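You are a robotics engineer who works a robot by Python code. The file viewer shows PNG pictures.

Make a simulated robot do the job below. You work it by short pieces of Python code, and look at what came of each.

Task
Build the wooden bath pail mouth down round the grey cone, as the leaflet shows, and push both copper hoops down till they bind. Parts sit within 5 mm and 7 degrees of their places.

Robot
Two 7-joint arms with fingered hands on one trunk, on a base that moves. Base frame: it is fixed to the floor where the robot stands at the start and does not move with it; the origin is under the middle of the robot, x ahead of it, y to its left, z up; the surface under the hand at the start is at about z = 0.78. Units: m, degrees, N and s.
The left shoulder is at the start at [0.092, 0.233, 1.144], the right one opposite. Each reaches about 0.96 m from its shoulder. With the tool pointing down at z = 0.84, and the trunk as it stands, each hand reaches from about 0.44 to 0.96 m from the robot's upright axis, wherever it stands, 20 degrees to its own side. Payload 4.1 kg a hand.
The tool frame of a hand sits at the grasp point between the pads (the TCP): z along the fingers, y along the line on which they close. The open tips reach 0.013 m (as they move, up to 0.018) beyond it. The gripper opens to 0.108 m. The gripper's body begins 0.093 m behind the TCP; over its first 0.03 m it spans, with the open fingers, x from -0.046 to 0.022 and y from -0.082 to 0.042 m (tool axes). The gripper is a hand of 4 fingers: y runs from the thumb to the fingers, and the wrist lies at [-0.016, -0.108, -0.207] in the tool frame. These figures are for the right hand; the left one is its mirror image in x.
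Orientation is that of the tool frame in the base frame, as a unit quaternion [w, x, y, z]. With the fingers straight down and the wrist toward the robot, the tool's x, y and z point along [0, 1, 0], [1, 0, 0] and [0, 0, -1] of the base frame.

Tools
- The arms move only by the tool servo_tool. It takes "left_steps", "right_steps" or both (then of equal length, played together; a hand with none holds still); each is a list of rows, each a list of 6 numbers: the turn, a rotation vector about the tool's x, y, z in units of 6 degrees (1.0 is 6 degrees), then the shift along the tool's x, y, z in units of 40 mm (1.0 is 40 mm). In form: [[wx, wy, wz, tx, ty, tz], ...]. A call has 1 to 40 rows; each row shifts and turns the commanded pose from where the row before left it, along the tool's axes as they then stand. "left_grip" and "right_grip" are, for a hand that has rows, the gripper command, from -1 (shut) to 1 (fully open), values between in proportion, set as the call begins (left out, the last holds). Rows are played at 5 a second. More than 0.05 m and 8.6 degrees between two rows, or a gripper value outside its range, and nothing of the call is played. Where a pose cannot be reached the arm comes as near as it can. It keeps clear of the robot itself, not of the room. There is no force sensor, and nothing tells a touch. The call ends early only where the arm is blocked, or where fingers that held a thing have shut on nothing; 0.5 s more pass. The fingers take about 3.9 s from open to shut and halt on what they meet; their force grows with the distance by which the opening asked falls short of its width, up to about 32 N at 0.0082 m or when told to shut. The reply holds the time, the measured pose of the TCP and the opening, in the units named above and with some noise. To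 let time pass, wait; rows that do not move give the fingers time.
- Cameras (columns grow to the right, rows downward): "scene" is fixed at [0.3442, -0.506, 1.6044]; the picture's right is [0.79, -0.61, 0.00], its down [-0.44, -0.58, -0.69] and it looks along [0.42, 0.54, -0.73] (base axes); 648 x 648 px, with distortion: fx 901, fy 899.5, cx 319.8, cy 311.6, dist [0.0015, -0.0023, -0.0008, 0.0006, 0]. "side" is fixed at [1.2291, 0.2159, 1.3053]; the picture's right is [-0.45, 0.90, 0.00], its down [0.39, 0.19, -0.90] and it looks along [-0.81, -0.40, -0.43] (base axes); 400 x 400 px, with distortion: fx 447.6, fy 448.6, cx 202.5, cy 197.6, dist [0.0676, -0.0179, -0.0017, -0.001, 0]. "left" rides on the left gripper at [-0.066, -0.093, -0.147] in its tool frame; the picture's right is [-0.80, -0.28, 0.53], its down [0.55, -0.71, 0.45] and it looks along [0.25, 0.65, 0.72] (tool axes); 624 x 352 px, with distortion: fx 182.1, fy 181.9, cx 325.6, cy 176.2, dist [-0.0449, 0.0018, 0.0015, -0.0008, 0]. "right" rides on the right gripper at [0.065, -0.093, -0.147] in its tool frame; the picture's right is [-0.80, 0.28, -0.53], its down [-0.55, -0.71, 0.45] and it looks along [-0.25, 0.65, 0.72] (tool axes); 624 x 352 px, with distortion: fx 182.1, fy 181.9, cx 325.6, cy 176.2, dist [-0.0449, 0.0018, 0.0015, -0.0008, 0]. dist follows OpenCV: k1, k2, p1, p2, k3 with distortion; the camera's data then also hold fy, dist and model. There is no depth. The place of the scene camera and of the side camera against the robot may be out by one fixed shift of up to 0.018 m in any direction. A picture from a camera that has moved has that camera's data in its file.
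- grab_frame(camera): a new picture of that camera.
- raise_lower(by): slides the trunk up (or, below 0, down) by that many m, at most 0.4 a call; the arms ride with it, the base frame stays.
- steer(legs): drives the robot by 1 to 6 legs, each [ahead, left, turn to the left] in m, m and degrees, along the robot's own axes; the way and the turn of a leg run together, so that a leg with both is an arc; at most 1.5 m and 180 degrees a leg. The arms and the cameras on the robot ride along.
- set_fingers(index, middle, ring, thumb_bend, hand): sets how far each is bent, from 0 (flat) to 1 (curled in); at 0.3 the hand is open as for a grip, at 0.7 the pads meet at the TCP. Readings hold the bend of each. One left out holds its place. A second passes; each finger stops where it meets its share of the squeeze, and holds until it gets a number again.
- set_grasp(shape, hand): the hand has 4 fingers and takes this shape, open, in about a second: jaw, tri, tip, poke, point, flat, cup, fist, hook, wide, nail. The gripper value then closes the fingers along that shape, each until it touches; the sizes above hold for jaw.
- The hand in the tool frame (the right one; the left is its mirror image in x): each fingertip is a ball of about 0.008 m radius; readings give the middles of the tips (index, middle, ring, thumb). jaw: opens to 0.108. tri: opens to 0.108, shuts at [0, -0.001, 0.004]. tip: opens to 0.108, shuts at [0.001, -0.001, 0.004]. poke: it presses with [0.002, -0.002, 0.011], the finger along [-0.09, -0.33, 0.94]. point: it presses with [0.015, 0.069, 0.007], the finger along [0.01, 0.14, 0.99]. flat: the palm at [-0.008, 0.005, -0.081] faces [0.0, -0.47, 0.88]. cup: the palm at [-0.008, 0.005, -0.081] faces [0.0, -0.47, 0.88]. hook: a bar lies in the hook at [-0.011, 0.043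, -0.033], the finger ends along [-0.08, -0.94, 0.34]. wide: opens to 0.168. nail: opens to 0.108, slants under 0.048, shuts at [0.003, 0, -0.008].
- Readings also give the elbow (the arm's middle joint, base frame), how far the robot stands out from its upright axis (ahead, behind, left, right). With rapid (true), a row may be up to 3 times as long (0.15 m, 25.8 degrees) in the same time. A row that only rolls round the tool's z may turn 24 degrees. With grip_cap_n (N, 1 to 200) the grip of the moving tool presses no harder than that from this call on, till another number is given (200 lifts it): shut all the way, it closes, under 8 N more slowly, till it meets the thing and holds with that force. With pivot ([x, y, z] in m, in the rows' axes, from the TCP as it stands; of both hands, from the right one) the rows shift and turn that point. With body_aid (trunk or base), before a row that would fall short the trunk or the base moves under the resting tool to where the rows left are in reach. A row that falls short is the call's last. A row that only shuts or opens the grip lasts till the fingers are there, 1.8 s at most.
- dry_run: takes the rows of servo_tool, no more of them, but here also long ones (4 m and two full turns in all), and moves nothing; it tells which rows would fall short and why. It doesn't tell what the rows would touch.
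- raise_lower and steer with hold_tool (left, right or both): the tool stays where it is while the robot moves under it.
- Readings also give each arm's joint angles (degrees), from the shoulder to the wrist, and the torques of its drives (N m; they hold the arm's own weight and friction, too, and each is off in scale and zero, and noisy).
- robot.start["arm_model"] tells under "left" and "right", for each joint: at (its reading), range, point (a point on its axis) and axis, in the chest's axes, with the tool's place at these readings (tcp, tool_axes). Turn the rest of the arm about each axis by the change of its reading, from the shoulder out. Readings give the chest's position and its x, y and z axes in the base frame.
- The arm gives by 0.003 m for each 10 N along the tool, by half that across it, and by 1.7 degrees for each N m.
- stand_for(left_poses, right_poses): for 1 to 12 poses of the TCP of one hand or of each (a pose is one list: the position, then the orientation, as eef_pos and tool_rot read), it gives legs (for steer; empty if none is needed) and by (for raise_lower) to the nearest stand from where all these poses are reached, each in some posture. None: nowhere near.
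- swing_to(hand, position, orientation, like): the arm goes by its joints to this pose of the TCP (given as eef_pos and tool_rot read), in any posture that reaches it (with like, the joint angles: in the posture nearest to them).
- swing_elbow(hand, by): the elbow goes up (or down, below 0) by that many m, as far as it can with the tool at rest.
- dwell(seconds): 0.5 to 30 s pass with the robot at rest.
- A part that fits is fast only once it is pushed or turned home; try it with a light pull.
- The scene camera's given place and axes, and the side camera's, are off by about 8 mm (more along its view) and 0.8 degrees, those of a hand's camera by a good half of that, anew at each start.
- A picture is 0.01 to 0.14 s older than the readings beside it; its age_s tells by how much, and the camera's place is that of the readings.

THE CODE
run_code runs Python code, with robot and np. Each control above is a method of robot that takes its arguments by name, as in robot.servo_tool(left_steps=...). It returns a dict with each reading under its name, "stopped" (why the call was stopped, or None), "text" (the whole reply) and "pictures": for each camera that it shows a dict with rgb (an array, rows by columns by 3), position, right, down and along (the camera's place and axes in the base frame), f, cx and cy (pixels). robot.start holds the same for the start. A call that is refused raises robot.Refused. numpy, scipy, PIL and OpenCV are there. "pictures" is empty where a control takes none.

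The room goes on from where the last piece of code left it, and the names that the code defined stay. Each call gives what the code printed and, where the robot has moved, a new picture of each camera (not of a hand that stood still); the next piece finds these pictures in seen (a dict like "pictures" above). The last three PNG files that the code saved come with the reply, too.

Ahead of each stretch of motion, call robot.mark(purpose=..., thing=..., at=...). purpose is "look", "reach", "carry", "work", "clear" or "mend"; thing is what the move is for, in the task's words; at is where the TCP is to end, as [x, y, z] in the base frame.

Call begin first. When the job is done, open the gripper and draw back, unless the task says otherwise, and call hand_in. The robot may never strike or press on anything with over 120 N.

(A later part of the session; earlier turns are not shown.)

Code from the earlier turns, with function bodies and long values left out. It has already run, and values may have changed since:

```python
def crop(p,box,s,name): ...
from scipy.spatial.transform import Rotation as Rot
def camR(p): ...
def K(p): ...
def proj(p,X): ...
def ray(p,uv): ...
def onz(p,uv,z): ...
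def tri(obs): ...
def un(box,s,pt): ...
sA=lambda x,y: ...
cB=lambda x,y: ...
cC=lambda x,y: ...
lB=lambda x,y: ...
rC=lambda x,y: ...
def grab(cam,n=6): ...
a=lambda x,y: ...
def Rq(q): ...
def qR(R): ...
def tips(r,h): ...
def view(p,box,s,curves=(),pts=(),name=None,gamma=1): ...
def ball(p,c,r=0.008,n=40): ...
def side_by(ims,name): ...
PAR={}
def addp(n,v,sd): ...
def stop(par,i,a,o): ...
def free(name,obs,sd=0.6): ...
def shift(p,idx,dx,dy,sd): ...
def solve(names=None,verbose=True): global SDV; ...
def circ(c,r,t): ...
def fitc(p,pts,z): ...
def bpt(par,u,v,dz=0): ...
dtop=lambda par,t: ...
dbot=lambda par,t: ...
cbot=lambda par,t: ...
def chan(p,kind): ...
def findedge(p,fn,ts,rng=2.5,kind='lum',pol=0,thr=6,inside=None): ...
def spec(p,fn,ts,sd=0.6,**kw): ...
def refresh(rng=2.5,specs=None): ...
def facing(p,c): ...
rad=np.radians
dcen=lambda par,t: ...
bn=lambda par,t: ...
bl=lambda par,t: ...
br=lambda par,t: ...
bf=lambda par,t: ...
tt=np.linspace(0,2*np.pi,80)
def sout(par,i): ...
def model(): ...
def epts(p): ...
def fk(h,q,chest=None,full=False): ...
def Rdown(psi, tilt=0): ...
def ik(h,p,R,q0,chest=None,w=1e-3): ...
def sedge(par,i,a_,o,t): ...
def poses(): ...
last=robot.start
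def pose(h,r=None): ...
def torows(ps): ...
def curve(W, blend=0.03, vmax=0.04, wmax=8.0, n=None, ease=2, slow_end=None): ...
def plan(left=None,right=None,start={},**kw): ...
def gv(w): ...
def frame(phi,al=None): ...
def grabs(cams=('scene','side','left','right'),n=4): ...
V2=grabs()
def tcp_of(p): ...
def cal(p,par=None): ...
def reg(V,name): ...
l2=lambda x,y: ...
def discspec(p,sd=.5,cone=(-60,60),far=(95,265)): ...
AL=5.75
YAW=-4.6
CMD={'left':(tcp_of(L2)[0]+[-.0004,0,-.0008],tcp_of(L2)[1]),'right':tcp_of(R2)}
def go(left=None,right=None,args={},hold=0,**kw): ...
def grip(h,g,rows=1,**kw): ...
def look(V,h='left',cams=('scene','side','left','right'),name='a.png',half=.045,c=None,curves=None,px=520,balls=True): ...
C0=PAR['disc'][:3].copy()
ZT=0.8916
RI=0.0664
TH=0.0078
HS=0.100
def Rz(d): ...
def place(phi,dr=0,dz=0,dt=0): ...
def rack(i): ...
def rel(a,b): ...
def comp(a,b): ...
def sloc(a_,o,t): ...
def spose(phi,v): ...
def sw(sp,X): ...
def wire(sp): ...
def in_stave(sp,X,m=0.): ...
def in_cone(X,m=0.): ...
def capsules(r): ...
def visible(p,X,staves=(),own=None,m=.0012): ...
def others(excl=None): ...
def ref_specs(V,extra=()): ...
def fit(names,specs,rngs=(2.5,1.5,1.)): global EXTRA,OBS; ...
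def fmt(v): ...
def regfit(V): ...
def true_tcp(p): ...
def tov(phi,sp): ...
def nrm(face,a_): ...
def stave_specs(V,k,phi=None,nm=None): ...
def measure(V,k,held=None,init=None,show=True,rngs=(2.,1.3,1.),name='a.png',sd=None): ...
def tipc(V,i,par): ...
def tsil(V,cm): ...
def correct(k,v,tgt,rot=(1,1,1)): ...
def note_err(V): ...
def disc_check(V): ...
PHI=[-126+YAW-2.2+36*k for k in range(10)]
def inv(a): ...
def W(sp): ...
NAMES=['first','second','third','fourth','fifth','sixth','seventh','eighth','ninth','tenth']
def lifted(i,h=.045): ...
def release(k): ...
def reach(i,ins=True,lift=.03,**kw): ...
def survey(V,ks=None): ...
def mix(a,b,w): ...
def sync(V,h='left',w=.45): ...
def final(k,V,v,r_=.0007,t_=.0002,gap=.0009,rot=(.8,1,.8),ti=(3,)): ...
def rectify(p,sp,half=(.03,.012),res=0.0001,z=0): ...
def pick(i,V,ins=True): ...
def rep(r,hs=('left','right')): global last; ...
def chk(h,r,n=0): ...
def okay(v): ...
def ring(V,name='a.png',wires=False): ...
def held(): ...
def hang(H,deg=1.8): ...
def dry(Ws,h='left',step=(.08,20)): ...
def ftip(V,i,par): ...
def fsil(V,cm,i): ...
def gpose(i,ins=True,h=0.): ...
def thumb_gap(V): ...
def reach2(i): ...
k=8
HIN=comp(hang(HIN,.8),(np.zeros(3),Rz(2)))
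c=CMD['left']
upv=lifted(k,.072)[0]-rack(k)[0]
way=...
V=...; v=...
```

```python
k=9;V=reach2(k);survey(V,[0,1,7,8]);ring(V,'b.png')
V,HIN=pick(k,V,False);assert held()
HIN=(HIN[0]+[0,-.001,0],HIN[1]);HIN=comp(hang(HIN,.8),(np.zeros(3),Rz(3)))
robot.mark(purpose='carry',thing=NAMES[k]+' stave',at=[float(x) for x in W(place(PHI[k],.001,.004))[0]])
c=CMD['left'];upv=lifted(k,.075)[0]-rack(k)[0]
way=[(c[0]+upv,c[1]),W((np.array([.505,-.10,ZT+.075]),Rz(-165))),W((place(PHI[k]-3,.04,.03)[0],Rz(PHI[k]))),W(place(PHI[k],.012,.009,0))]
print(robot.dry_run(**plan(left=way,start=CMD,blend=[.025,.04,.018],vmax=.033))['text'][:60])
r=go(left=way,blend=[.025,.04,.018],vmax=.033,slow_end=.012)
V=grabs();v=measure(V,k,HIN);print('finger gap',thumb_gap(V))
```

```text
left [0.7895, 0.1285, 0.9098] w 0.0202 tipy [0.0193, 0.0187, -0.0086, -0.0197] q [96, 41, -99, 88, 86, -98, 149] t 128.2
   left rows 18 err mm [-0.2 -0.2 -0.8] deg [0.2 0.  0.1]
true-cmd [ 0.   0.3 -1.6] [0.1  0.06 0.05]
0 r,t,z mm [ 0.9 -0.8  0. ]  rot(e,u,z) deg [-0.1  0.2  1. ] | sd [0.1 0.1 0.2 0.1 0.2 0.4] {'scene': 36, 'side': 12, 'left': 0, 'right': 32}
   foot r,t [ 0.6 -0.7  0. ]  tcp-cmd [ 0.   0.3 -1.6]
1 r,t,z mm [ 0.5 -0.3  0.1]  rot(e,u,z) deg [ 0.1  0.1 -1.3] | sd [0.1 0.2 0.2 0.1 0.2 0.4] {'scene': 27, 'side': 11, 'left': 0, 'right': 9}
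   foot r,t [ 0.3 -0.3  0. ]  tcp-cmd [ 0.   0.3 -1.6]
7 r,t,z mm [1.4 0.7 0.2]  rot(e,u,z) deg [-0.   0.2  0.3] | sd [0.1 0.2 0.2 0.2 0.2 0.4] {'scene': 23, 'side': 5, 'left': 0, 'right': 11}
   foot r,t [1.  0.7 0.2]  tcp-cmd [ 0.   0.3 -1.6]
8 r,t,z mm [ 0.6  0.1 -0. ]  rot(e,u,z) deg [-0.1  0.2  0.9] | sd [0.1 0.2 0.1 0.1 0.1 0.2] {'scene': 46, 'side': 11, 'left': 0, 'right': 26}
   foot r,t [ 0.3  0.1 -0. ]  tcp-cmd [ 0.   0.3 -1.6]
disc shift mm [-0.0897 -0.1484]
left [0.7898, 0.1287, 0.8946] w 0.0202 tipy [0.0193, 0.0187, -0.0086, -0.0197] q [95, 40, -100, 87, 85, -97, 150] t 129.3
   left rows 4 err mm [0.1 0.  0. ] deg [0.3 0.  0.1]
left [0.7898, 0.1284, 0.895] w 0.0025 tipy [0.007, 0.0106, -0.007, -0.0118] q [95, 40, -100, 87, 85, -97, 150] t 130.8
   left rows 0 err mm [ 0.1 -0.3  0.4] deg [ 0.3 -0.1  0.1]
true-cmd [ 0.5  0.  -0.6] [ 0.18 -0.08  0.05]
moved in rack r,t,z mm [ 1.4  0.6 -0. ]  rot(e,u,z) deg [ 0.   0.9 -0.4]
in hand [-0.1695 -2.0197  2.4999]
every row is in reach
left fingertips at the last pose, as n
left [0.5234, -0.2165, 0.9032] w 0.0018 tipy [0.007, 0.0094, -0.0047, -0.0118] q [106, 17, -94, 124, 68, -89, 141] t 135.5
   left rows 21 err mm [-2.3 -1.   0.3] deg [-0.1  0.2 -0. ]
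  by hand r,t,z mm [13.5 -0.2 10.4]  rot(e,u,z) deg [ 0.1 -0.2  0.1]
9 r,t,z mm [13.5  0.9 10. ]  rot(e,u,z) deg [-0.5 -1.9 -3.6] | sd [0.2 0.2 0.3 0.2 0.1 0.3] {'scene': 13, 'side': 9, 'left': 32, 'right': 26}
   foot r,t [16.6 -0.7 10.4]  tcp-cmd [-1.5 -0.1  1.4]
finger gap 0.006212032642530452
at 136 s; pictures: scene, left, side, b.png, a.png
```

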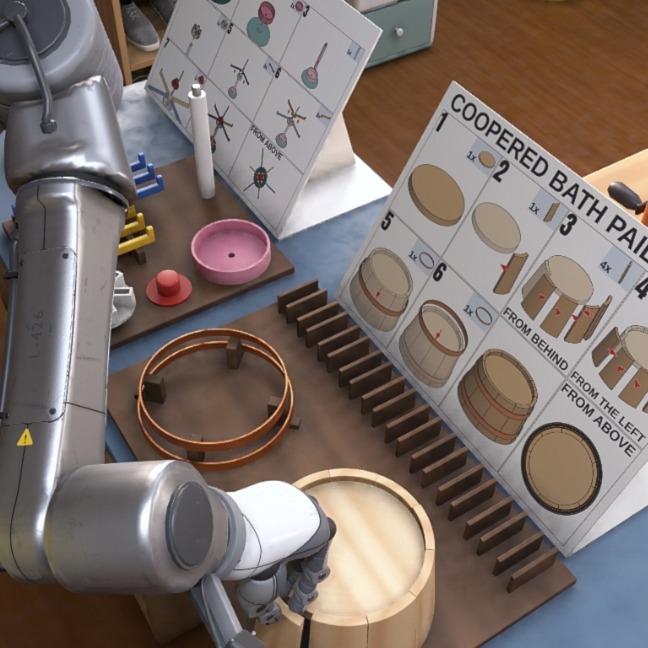

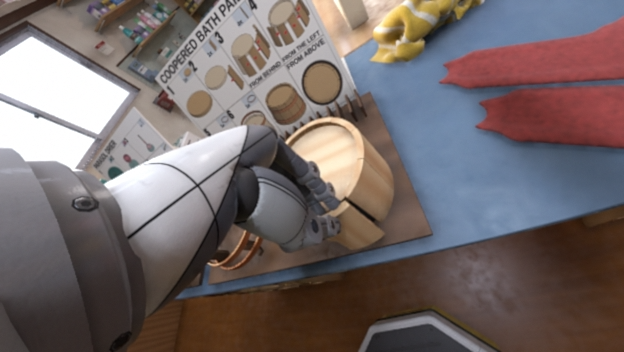

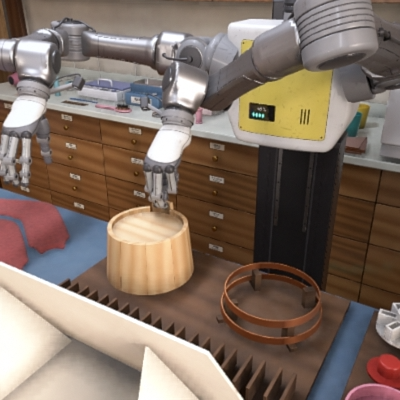

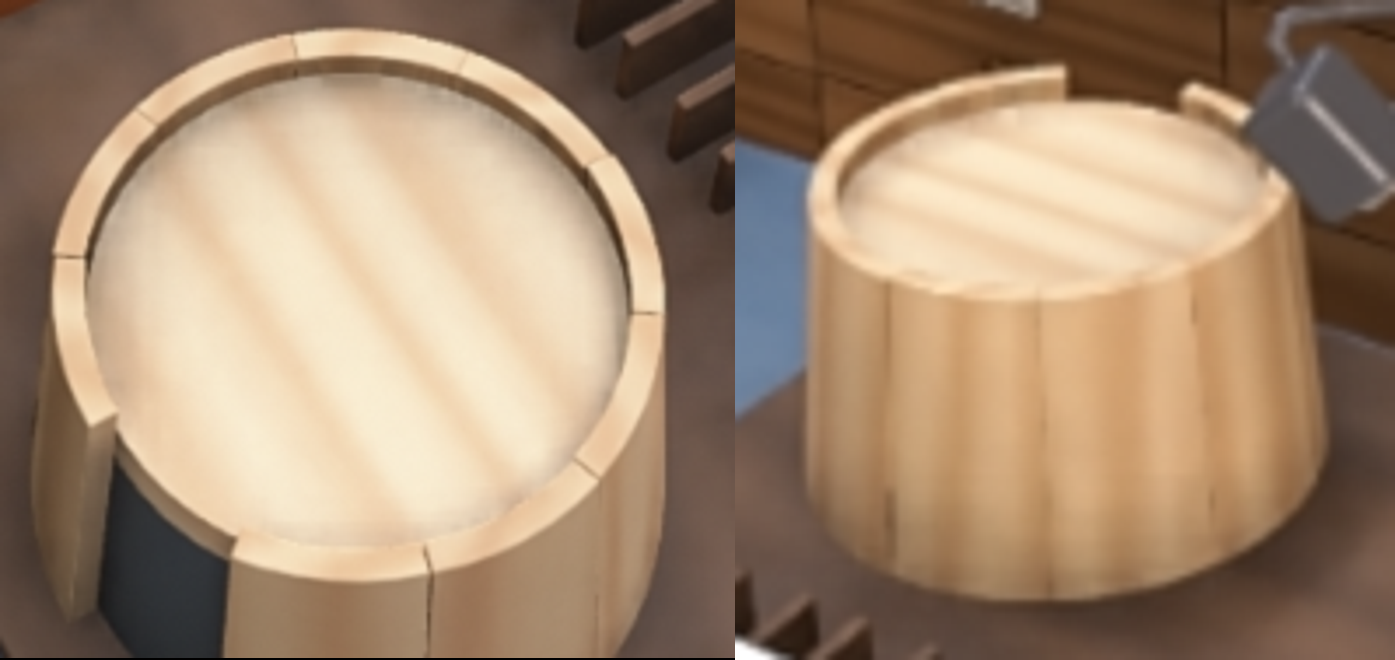

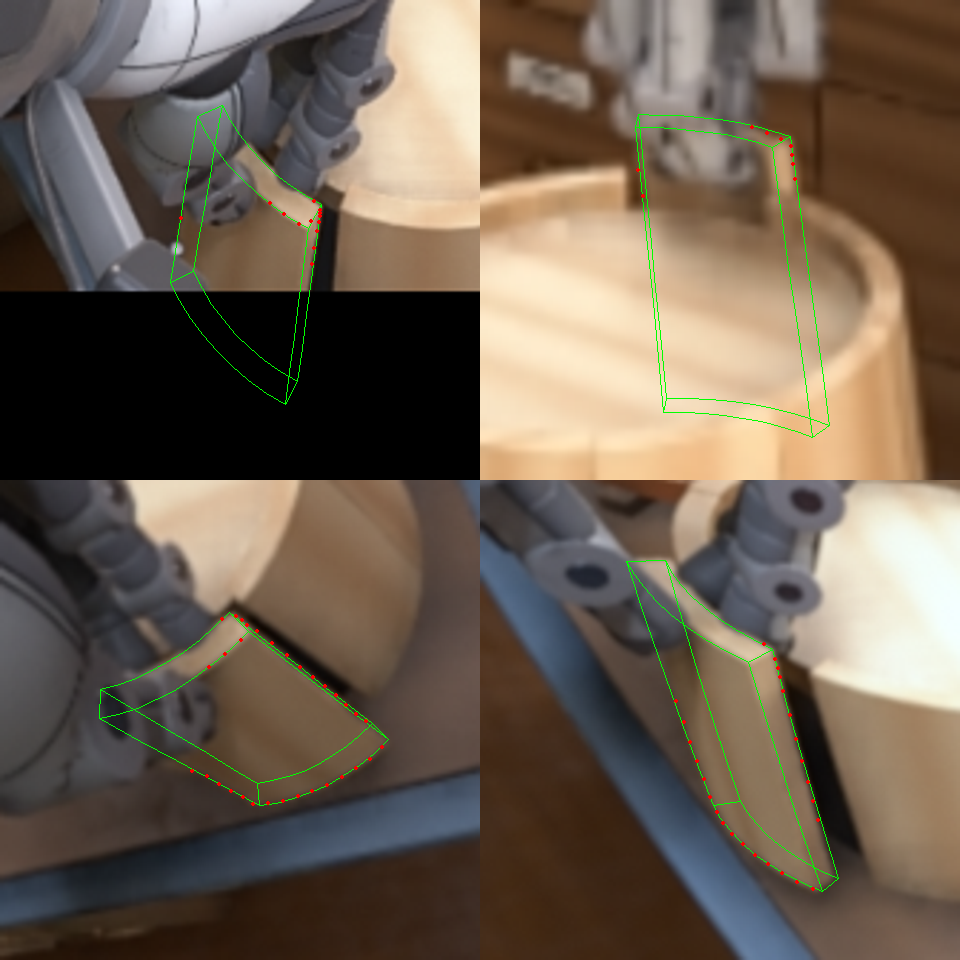

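```python
V,v=final(k,V,v,r_=.0009,t_=-0.0004,rot=(1,1,1),ti=(0,1),gap=.0009)
if okay(v+[-.0007,.0004,0,0,0,0]): 
    V,v=release(k);survey(V,[0,1,7,8])
```

```text
left [0.5354, -0.2116, 0.8994] w 0.0018 tipy [0.007, 0.0094, -0.0047, -0.0118] q [106, 16, -95, 123, 67, -90, 144] t 137.2
   left rows 6 err mm [-0.6  0.1  0.6] deg [-0.4 -0.  -0.2]
  by hand r,t,z mm [ 1.  -0.9  5.2]  rot(e,u,z) deg [ 0.3 -0.1 -0.2]
9 r,t,z mm [ 1.2 -1.2  5.2]  rot(e,u,z) deg [ 0.2 -0.3 -0.9] | sd [0.2 0.2 0.3 0.3 0.1 0.5] {'scene': 9, 'side': 6, 'left': 17, 'right': 18}
   foot r,t [ 1.6 -1.1  5.3]  tcp-cmd [-0.2  0.5  0.8]
thumb gap 0.0016872330875180586
left [0.5353, -0.2117, 0.8995] w 0.0178 tipy [0.017, 0.0168, -0.0071, -0.0177] q [106, 16, -95, 123, 67, -90, 144] t 138.7
   left rows 0 err mm [-0.7 -0.   0.7] deg [-0.4 -0.  -0.2]
9 r,t,z mm [ 1.6 -0.3 -0. ]  rot(e,u,z) deg [-0.   0.4 -2.2] | sd [0.1 0.2 0.2 0.2 0.1 0.5] {'scene': 14, 'side': 3, 'left': 17, 'right': 19}
   foot r,t [ 0.8 -0.7 -0.1]  tcp-cmd [-0.2  0.4  1. ]
0 r,t,z mm [1.1 0.  0.1]  rot(e,u,z) deg [-0.1  0.5  2.2] | sd [0.1 0.1 0.1 0.1 0.1 0.3] {'scene': 33, 'side': 6, 'left': 42, 'right': 29}
   foot r,t [0.3 0.3 0. ]  tcp-cmd [-0.2  0.4  1. ]
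1 r,t,z mm [ 0.4 -0.2  0. ]  rot(e,u,z) deg [ 0.1  0.1 -1.1] | sd [0.1 0.2 0.1 0.1 0.1 0.3] {'scene': 26, 'side': 12, 'left': 38, 'right': 9}
   foot r,t [ 0.2 -0.2  0. ]  tcp-cmd [-0.2  0.4  1. ]
7 r,t,z mm [1.7 0.2 0.1]  rot(e,u,z) deg [-0.   0.3 -0.6] | sd [0.2 1.2 0.2 0.2 0.3 1. ] {'scene': 0, 'side': 17, 'left': 0, 'right': 7}
   foot r,t [1.2 0.  0.1]  tcp-cmd [-0.2  0.4  1. ]
8 r,t,z mm [ 0.8 -1.8 -0. ]  rot(e,u,z) deg [-0.   0.4  1. ] | sd [0.2 0.5 0.2 0.2 0.2 0.6] {'scene': 0, 'side': 13, 'left': 4, 'right': 10}
   foot r,t [ 0.2 -1.7 -0.1]  tcp-cmd [-0.2  0.4  1. ]
disc shift mm [-0.2143  0.0003]
at 139 s; pictures: scene, left, side, a.png, b.png
```

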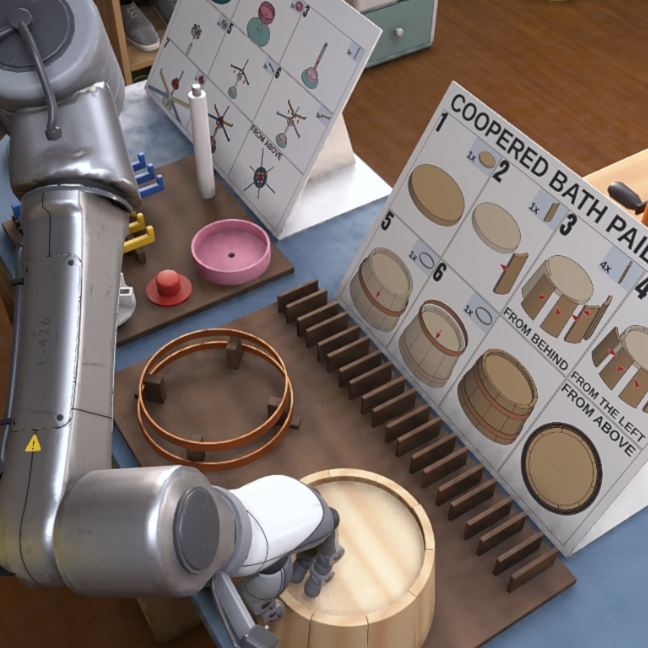

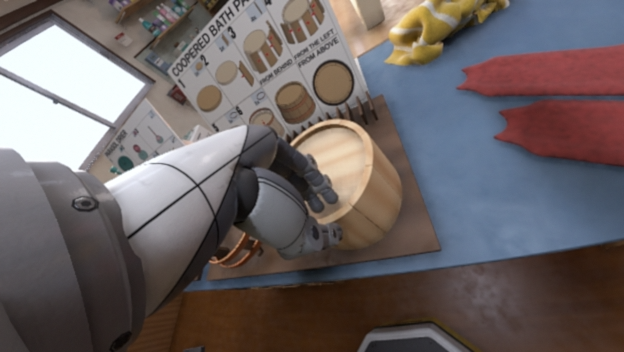

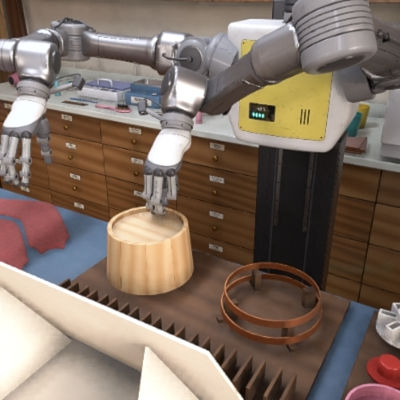

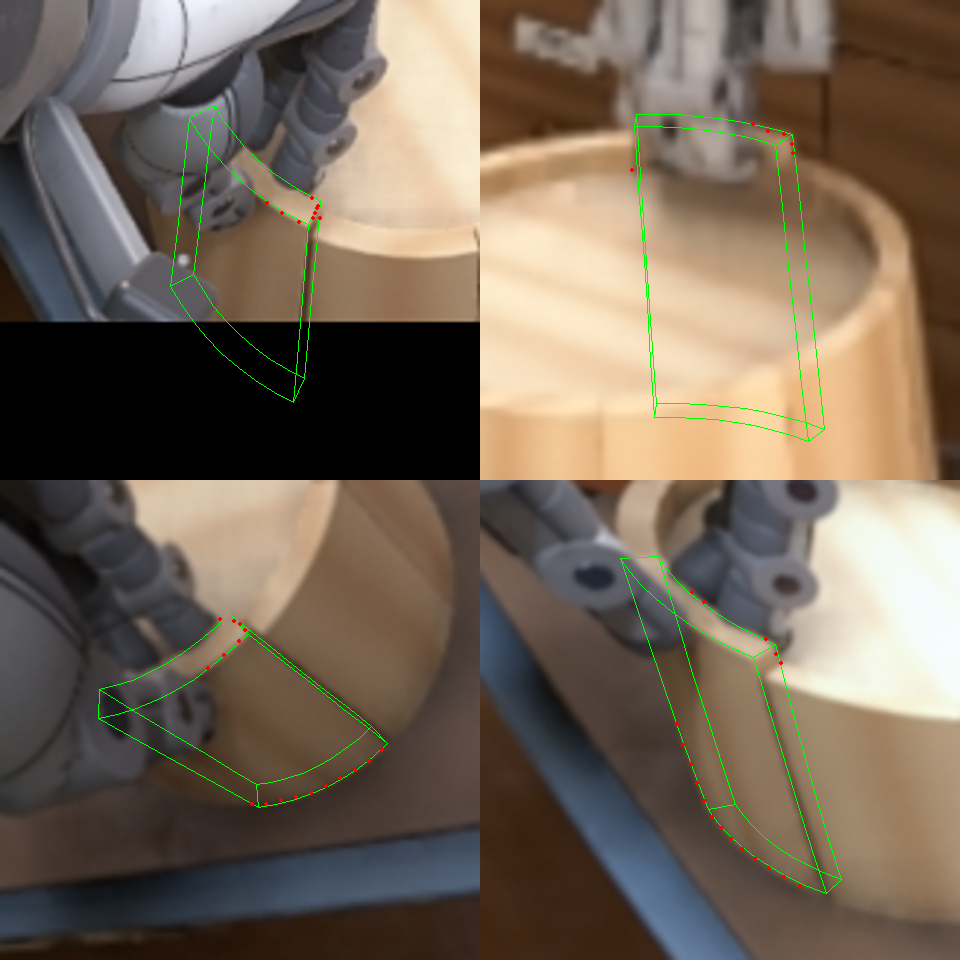

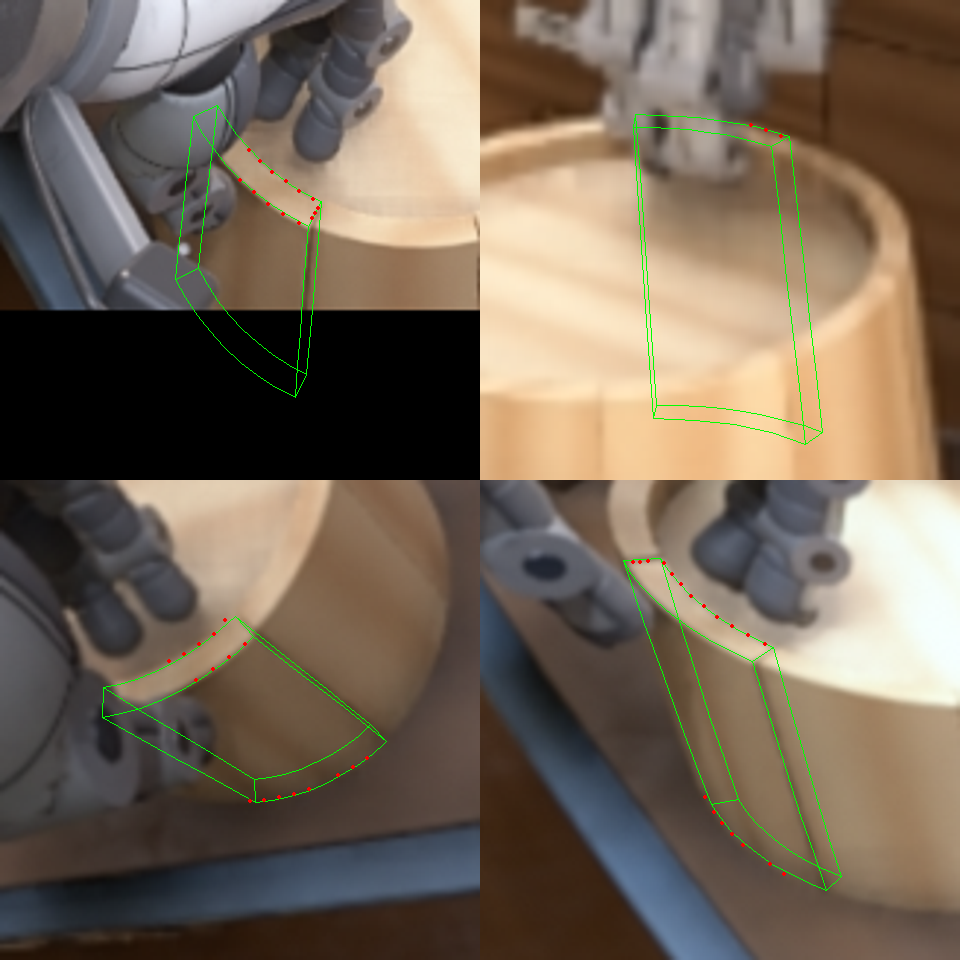

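```python
VL=V
addp('hN',[.624,.054,.8395,0,0],[.01,.01,.01,.0005,.0005]);addp('hW',[.624,.054,.8135,0,0],[.01,.01,.01,.0005,.0005])
addp('hs',[.0805,.0862,.002,.012,.1],[.003,.003,.001,.002,.05])  # outer top radii, thickness, height, taper
def hpt(par,nm,t,o,b):
    x,y,z,a1,a2=par[nm];rN,rW,th,h,tp=par['hs'];r=(rN if nm[1]=='N' else rW)-th*(1-o)+b*h*tp
    return circ([0,0,-b*h],r,t)@Rot.from_rotvec([a1,a2,0]).as_matrix().T+[x,y,z]
def hwire(nm): return [hpt(PAR,nm,tt,1,0),hpt(PAR,nm,tt,1,1)]
def in_hoop(nm,X,m=0.):
    x,y,z,a1,a2=PAR[nm];rN,rW,th,h,tp=PAR['hs'];Y=(X-[x,y,z])@Rot.from_rotvec([a1,a2,0]).as_matrix();ro=(rN if nm[1]=='N' else rW)-Y[...,2]*tp;r=np.hypot(Y[...,0],Y[...,1])
    return (Y[...,2]<m)&(Y[...,2]>-h-m)&(r<ro+m)&(r>ro-th-m)
def hoop_specs(pics,nm,oth=(),staves=(),kind='rg',thr=5):
    out=[]
    for p in pics:
        q=cal(p);f0=facing(q,PAR[nm]);near=f0+rad(np.linspace(-66,66,18));far=f0+rad(np.linspace(108,252,18))
        for ts,o,b in [(near,0,0),(near,1,1),(far,1,0),(far,0,1)]:
            X=hpt(PAR,nm,ts,o,b);m=visible(p,X,staves) if 'r' in p else np.ones(len(ts),bool)
            d=q['position']-X;d/=np.linalg.norm(d,axis=1)[:,None];m&=(-d@q['along']>.3);Y=X[:,None]+d[:,None]*np.arange(-.2,.2,.001)[None,:,None]
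            for o_ in oth: m&=~in_hoop(o_,Y,.003).any(1)
            if m.any(): out.append((p,lambda par,t,o=o,b=b:hpt(par,nm,t,o,b),ts[m],.4 if p['cam']=='scene' else .6,dict(kind=kind,pol=1,thr=thr,inside=lambda par,t:hpt(par,nm,t,.5,.5))))
    return out
pics=[V2['scene'],VL['side']]
fit(['hN','hW','hs'],lambda:hoop_specs(pics,'hN',['hW'],kind='rb')+hoop_specs(pics,'hW',['hN'],kind='rb'),(3,2,1.5))
for n in ['hN','hW','hs']: print(n,PAR[n],SDV[n])
view(cal(pics[0]),(125,315,310,490),6,hwire('hN')+hwire('hW'),epts(pics[0]),'a.png',gamma=.7);view(cal(pics[1]),(210,250,335,360),8,hwire('hN')+hwire('hW'),epts(pics[1]),'b.png',gamma=.7)
```

```text
hN [ 0.6237  0.0539  0.8404  0.     -0.0001] [0.0001 0.0001 0.0002 0.0005 0.0005]
hW [ 0.6236  0.0539  0.8126  0.0001 -0.0001] [0.0001 0.0001 0.0002 0.0005 0.0005]
hs [0.0786 0.084  0.0021 0.0123 0.0942] [0.0002 0.0002 0.0003 0.0004 0.008 ]
at 139 s; pictures: a.png, b.png
```

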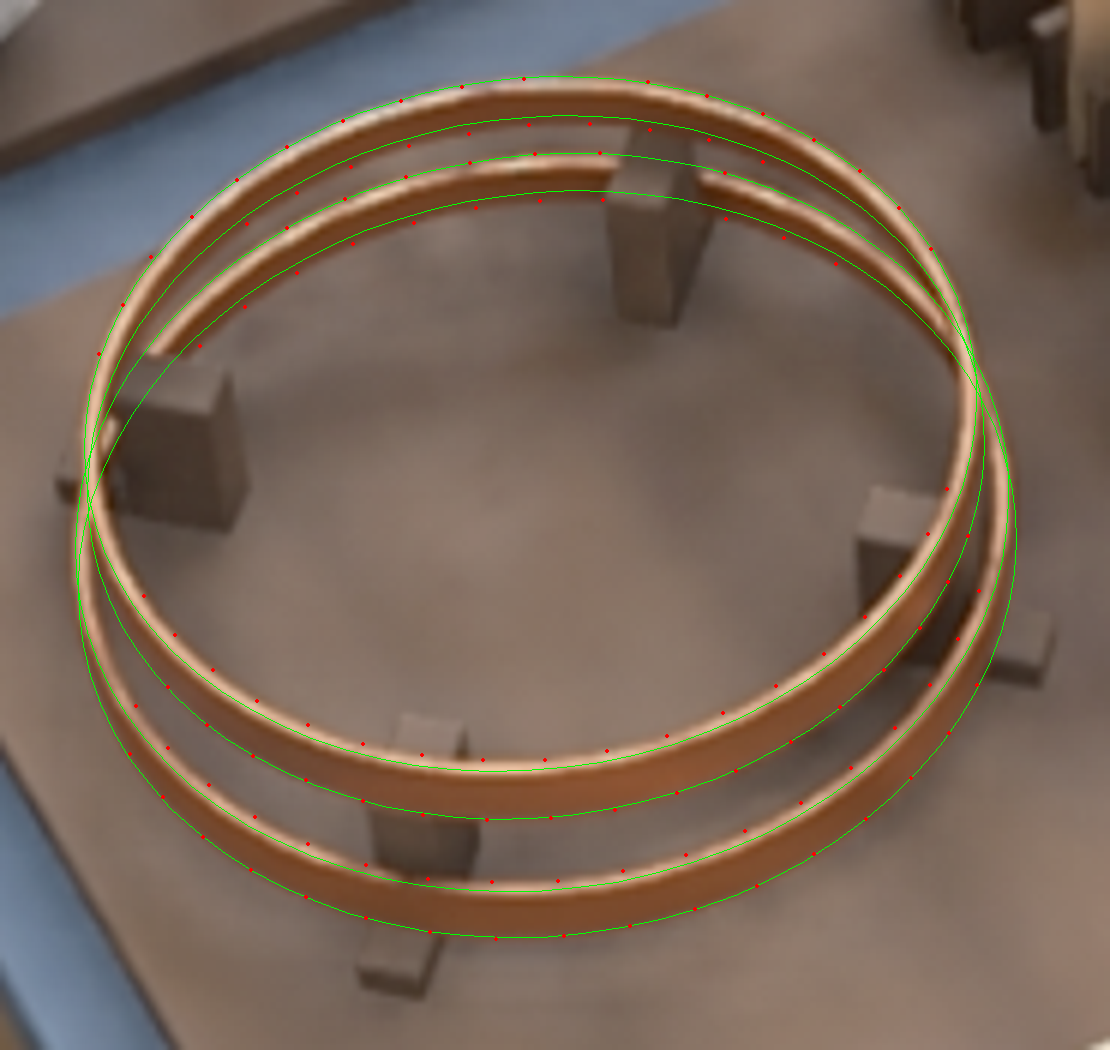

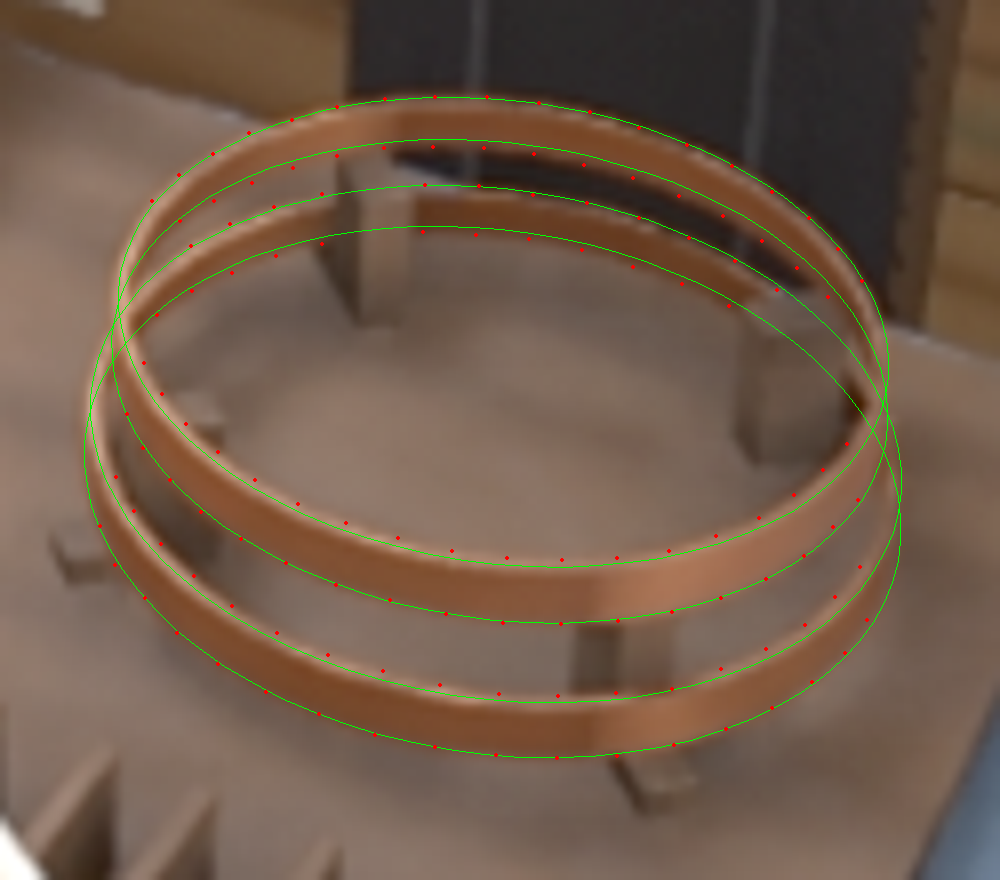

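```python
HC=PAR['hW'][:2].copy();Sc=cal(V2['scene']);h6=lambda x,y:un((125,315),6,(x,y))
def polar(X,c): d=X[:2]-c; return round(np.hypot(*d),4),round(np.degrees(np.arctan2(d[1],d[0])),1)
print('feet',[polar(onz(Sc,h6(*q),.8003),HC) for q in [(358,965),(422,974),(1043,660),(1056,615),(57,478)]])
print('post tops',[polar(onz(Sc,h6(*q),.828),HC) for q in [(402,714),(467,722),(858,535),(874,488),(213,413),(232,370),(608,192),(668,200)]])
print('post bases',[polar(onz(Sc,h6(*q),.7915),HC) for q in [(232,532),(125,520)]])
print('other kit',onz(Sc,(97,305),.80),onz(Sc,(169,290),.795))
RO=18.;SG={'left':1,'right':-1}
def Rh(h,ax=YAW,ro=None): return Rz(ax)@Rot.from_rotvec([-SG[h]*rad(RO if ro is None else ro),0,0]).as_matrix()@Rdown(0)
def rough(h,c,z,b): return np.array([*c,z])+Rz(YAW)@[0,SG[h]*b,0],Rh(h)
CMD['right']=true_tcp(VL['right'])
Ws={}
for h in SG:
    c=CMD[h];Ws[h]=[(c[0]+[0,0,.045],c[1]),rough(h,HC,.96,.09),rough(h,HC,.815,.083),rough(h,HC,.93,.083),rough(h,C0[:2],.93,.083),rough(h,C0[:2],.81,.08)]
pl=plan(**Ws,start=CMD,blend=0,vmax=.06,wmax=20,ease=0);print(len(pl['left_steps']));print(robot.dry_run(**pl)['text'])
for h in SG:
    q=np.array(last[h+'_joint angles'])
    for w in Ws[h]: q,e_,er,mg=ik(h,*w,q,last['chest position']);print(h,np.round(q),round(mg))
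```

```text
feet [(np.float64(0.0943), np.float64(-142.6)), (np.float64(0.0936), np.float64(-135.7)), (np.float64(0.0941), np.float64(-52.7)), (np.float64(0.094), np.float64(-46.5)), (np.float64(0.0929), np.float64(134.4))]
post tops [(np.float64(0.0611), np.float64(-144.6)), (np.float64(0.0602), np.float64(-133.8)), (np.float64(0.061), np.float64(-55.0)), (np.float64(0.061), np.float64(-44.9)), (np.float64(0.0594), np.float64(135.9)), (np.float64(0.0594), np.float64(126.0)), (np.float64(0.0614), np.float64(45.5)), (np.float64(0.0621), np.float64(34.9))]
post bases [(np.float64(0.0606), np.float64(134.9)), (np.float64(0.0808), np.float64(135.1))]
other kit [0.5891 0.2677 0.8   ] [0.6741 0.2431 0.795 ]
19
every row is in reach
left fingertips at the last pose, as now bent (base frame): [[0.625, -0.133, 0.809], [0.627, -0.115, 0.803], [0.606, -0.076, 0.861], [0.591, -0.119, 0.808]]
right fingertips at the last pose, as now bent (base frame): [[0.658, -0.276, 0.809], [0.658, -0.294, 0.803], [0.656, -0.312, 0.801], [0.535, -0.282, 0.805]]
left [114.  19. -95. 123.  74. -85. 142.] 21
left [ 100.   86. -114.  137.   46.  -36.   97.] 7
left [  69.   77. -102.  128.   19.  -37.  108.] 16
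left [  96.   84. -114.  136.   37.  -36.  102.] 8
left [ 87.  45. -89. 133.  40. -71. 120.] 11
left [ 63.  38. -84. 125.  23. -75. 110.] 19
right [  10.   93.    1.  111.  -90.   62. -170.] 2
right [  98.   43.  -81.  114. -119.   71.  -69.] 30
right [  98.   32. -103.  111. -135.   60.  -49.] 29
right [ 107.   39.  -96.  113. -120.   61.  -59.] 31
right [  84.   83.  -83.  128. -118.   51.  -93.] 16
right [  43.   71.  -51.  124. -135.   59. -100.] 20
at 139 s; pictures: scene, side
```

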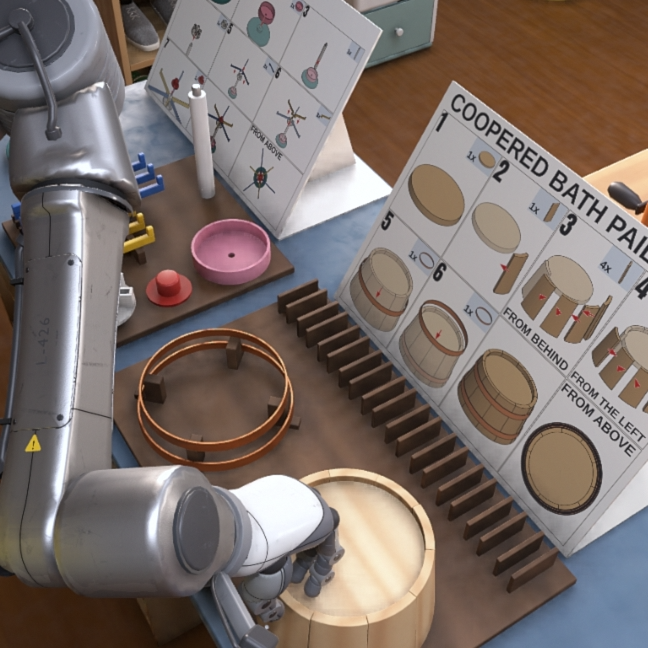

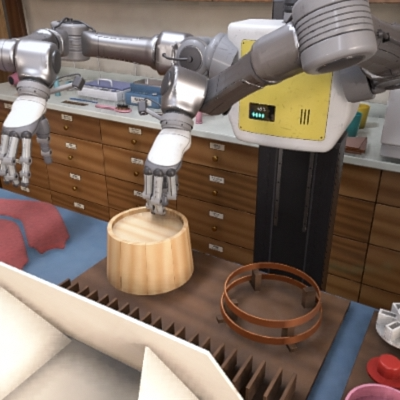

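```python
robot.mark(purpose='reach',thing='wide copper hoop',at=[float(x) for x in rough('left',HC,.815,.083)[0]])
rep(robot.set_grasp(shape='tip',hand='right'),['right']);print(last['right_fingertips'])
cl,cr=CMD['left'],CMD['right']
WL=[(cl[0]+[0,0,.04],cl[1]),rough('left',HC,.925,.085),rough('left',HC,.88,.092)]
WR=[(cr[0]+[0.01,0.1,.025],Rdown(8)),rough('right',HC,.955,.095),rough('right',HC,.88,.092)]
r=go(left=WL,right=WR,blend=.025,args=dict(right_grip=gv(0.076),left_grip=gv(0.1),grip_cap_n=200))
rep(robot.set_grasp(shape='tip',hand='left'),['left'])
print(last['text'])
V=grabs();VH0=V
```

```text
right [0.5785, -0.4895, 0.9415] w 0.0994 tipy [0.0609, -0.0035, -0.0075, -0.0608] q [6, 94, -4, 112, -92, 54, -169] t 139.6
[[0.001, 0.0609, 0.0028], [-0.0103, -0.0035, -0.0494], [-0.0272, -0.0075, -0.0546], [-0.0071, -0.0608, 0.0019]]
left [0.6317, 0.1437, 0.8778] w 0.0997 tipy [0.0571, 0.0573, -0.0062, -0.0585] q [79, 83, -103, 134, 30, -38, 103] t 143.9
right [0.6163, -0.0382, 0.8816] w 0.0776 tipy [0.0459, -0.0041, -0.0079, -0.046] q [60, 32, -50, 117, -143, 94, -92] t 143.9
   left rows 15 err mm [ 0.7 -1.9 -2.2] deg [-0.  -0.  -0.1]
   right rows 15 err mm [ 0.1 -0.4  1.6] deg [-0.3 -0.4  0.3]
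left [0.6315, 0.1439, 0.8778] w 0.1051 tipy [0.058, -0.0034, -0.0062, -0.0607] q [79, 83, -103, 134, 30, -38, 103] t 144.8
clock: 144.8
left_eef_pos: [0.6315, 0.1439, 0.8778]
left_tool_rot: [0.106, 0.726, 0.669, -0.115]
left_width: 0.1051
left_shape: tip
left_bend: [0.31, 0.92, 0.95, 0.3]
left_fingertips: [[0.0, 0.058, 0.0042], [0.0093, -0.0034, -0.0491], [0.0272, -0.0062, -0.0596], [0.0074, -0.0607, 0.0018]]
left_joint angles: [79.0, 82.7, -103.4, 134.3, 29.8, -37.7, 102.7]
left_joint torques: [17.81, 3.86, 10.28, 2.13, -1.51, -0.05, 0.55]
left_elbow: [0.3472, 0.4927, 1.204]
right_eef_pos: [0.6161, -0.0379, 0.8815]
right_tool_rot: [-0.102, 0.724, 0.672, 0.115]
right_width: 0.0776
right_shape: tip
right_bend: [0.41, 0.93, 0.95, 0.42]
right_fingertips: [[-0.0004, 0.0459, 0.0056], [-0.0101, -0.0041, -0.0513], [-0.0273, -0.0079, -0.0602], [-0.0054, -0.046, 0.0032]]
right_joint angles: [59.9, 32.2, -49.7, 117.4, -143.1, 93.7, -92.0]
right_joint torques: [21.28, 4.51, 8.23, 1.26, -0.16, -0.55, 0.01]
right_elbow: [0.4959, -0.435, 0.9973]
trunk travel left (down, up): [-0.632, 0.308]
robot x, y, heading: [0.0712, -0.0782, 0.3]
stands out: [0.625, 0.289, 0.65, 0.431]
chest position: [0.0775, -0.0727, 1.1258]
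chest axes: [[1.0, -0.0008, -0.0039], [0.0008, 1.0, -0.0011], [0.0039, 0.0011, 1.0]]
at 145 s; pictures: scene, right, left, side
```

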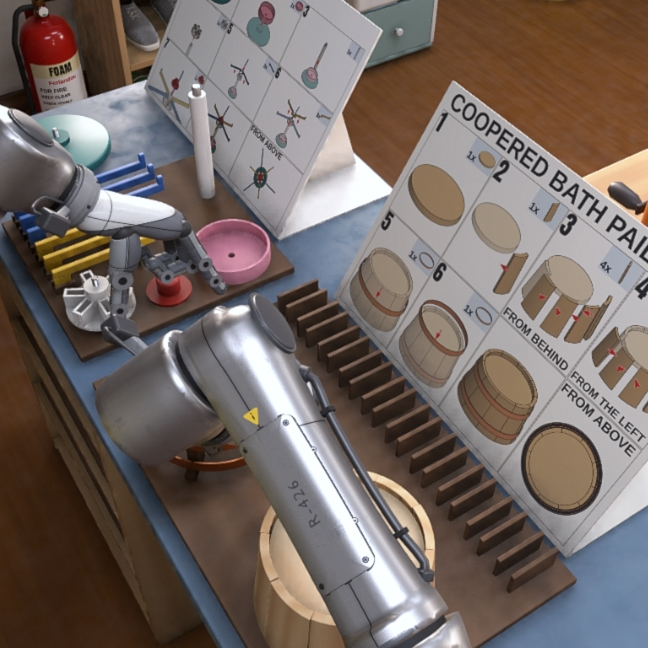

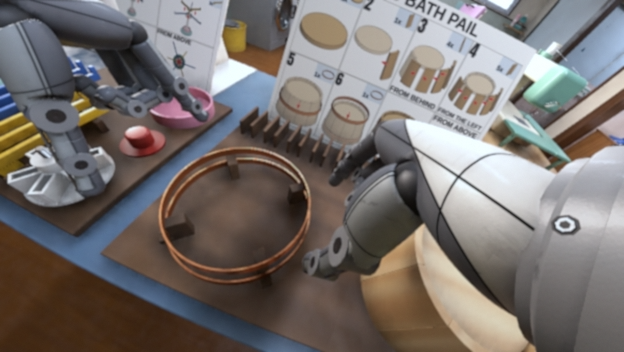

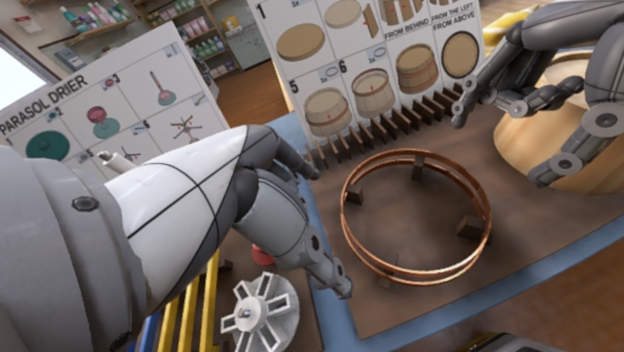

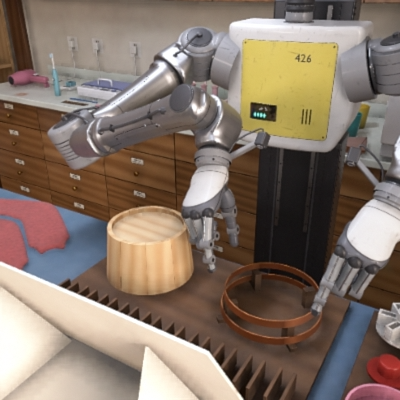

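```python
def track(h,Ws,q):
    ps=curve([CMD[h]]+Ws,blend=0,vmax=.01,ease=0);q=np.array(q,float);ch=last['chest position'];p0,R0=fk(h,q,ch);dp=p0-ps[0][0];out=[]
    for p_,R_ in ps[1:]:
        for it in range(3):
            a_,A,J,ax=fk(h,q,ch,True);Jm=np.vstack([np.cross(ax,a_-J).T,ax.T]);q=q+np.degrees(np.linalg.pinv(Jm)@np.r_[p_+dp-a_,Rot.from_matrix(R_@A.T).as_rotvec()])
        out.append((p_,q.copy(),J))
    return out
o=track('right',[rough('right',HC,.815,.083),rough('right',HC,.925,.083),rough('right',C0[:2],.925,.083),rough('right',C0[:2],.81,.08)],last['right_joint angles'])
for p_,q,J in o[::6]+[o[-1]]: print(p_,np.round(q),'elbow',J[3],'wrist',J[5])
REFH=['hN','hW']
def ptop(par,t): return circ([C0[0]-.0003,C0[1],ZT],RI+TH+.0007,t)
def pbot(par,t): return circ([C0[0]-.0003,C0[1],ZT-HS],RI+TH+.0003+HS*np.tan(rad(AL)),t)
def ref_specs(V,extra=()):
    out=[];oth=others()
    for p in V.values():
        if 'id' not in p: continue
        for nm in REFH: out+=hoop_specs([p],nm,[o for o in ('hN','hW') if o!=nm],oth,kind='rb')
        f0=facing(p,PAR['disc'])
        for fn,ts,sd,kw in [(ptop,f0+rad(np.linspace(100,260,24)),.6,dict(kind='r',pol=1,inside=dcen)),(pbot,f0+rad(np.linspace(-55,55,12)),.8,dict(kind='r',pol=1,inside=dcen)),(bl,np.linspace(.05,.9,12),.7,dict(kind='rb')),(br,np.linspace(.05,.9,12),.7,dict(kind='rb')),(bn,np.linspace(.05,.95,14),1.2,dict(kind='rb'))]:
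            X=fn(PAR,ts);m=visible(p,X+(X-[*C0[:2],.8])*(.03 if fn in(ptop,pbot) else 0),oth,'cone',m=.0005)&((X-p['position'])@p['along']>.3*np.linalg.norm(X-p['position'],axis=1))
            d=cal(p)['position']-X;d/=np.linalg.norm(d,axis=1)[:,None];Y=X[:,None]+d[:,None]*np.arange(-.2,.2,.001)[None,:,None]
            for o_ in ('hN','hW'): m&=~in_hoop(o_,Y,.003).any(1)
            if m.any(): out.append((p,fn,ts[m],sd,kw))
    return out
regfit(V)
for h in SG: print(h,PAR[V[h]['id']],SDV[V[h]['id']],'true-cmd',(true_tcp(V[h])[0]-CMD[h][0])*1000)
TOFF={0:np.array([0,-.0003,.0022]),3:np.array([0,-.0018,.0034])};TRAD={0:.0066,3:.0076}
def tipw(V,h,i): p_,R_=true_tcp(V[h]);return p_+R_@(np.array(V[h]['r'][h+'_fingertips'][i])+TOFF[i])
def show2(V,n1='a.png',n2='b.png',hoops=('hN','hW'),extra=[]):
    cs=lambda q:sum([hwire(n) for n in hoops],[])+[ball(q,tipw(V,h,i),TRAD[i]) for h in SG for i in (0,3)]+extra
    ims=[]
    for cm in ('left','right','side','scene'):
        q=cal(V[cm]);uv=proj(q,np.vstack(cs(q)));lo=uv.min(0)-14;hi=uv.max(0)+14;c=(lo+hi)/2;hw=int(max(hi-lo)/2)
        ims.append(view(q,(int(c[0])-hw,int(c[1])-hw,int(c[0])+hw,int(c[1])+hw),380/hw,cs(q),gamma=.8))
    side_by(ims[:2],n1);side_by(ims[2:],n2)
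show2(V)
```

```text
[ 0.6163 -0.0364  0.8702] [  59.   32.  -50.  117. -144.   93.  -92.] elbow [ 0.4954 -0.4304  0.9897] wrist [ 0.4983 -0.1049  1.0658]
[ 0.617  -0.0288  0.8188] [  55.   30.  -54.  114. -149.   89.  -92.] elbow [ 0.4829 -0.4275  0.962 ] wrist [ 0.4989 -0.0972  1.0145]
[ 0.617  -0.0288  0.8783] [  60.   31.  -50.  116. -143.   94.  -92.] elbow [ 0.5001 -0.4217  0.9936] wrist [ 0.4989 -0.0972  1.074 ]
[ 0.6159 -0.0416  0.925 ] [  63.   33.  -46.  118. -138.   97.  -92.] elbow [ 0.5081 -0.4282  1.0201] wrist [ 0.4979 -0.1101  1.1207]
[ 0.6112 -0.1009  0.925 ] [  59.   41.  -42.  123. -134.   95.  -95.] elbow [ 0.4816 -0.4876  1.0214] wrist [ 0.4931 -0.1694  1.1207]
[ 0.6064 -0.1603  0.925 ] [  54.   51.  -38.  126. -130.   90.  -99.] elbow [ 0.4437 -0.5456  1.0278] wrist [ 0.4884 -0.2287  1.1207]
[ 0.6017 -0.2196  0.925 ] [  48.   60.  -34.  128. -125.   83. -103.] elbow [ 0.3944 -0.5987  1.0411] wrist [ 0.4836 -0.288   1.1207]
[ 0.5969 -0.2789  0.925 ] [  41.   71.  -29.  127. -119.   75. -110.] elbow [ 0.3367 -0.6425  1.0631] wrist [ 0.4789 -0.3474  1.1207]
[ 0.5967 -0.2815  0.8695] [  35.   69.  -32.  127. -126.   70. -110.] elbow [ 0.3228 -0.6426  1.0348] wrist [ 0.4787 -0.3499  1.0652]
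[ 0.5969 -0.2799  0.81  ] [  30.   66.  -35.  125. -134.   65. -110.] elbow [ 0.3116 -0.6369  1.0021] wrist [ 0.4788 -0.3484  1.0057]
[ 0.5969 -0.2799  0.81  ] [  30.   66.  -35.  125. -134.   65. -110.] elbow [ 0.3116 -0.6369  1.0021] wrist [ 0.4788 -0.3484  1.0057]
left [-0.      0.     -0.0011  0.0007 -0.0013 -0.    ] [0.0003 0.0004 0.0003 0.0013 0.0012 0.0013] true-cmd [-0.7943 -0.8327 -0.9471]
right [ 0.0003  0.0008 -0.0014  0.0011 -0.0003  0.0014] [0.0003 0.0003 0.0003 0.0012 0.0013 0.0013] true-cmd [-1.4455  0.0041  1.5582]
at 145 s; pictures: a.png, b.png
```

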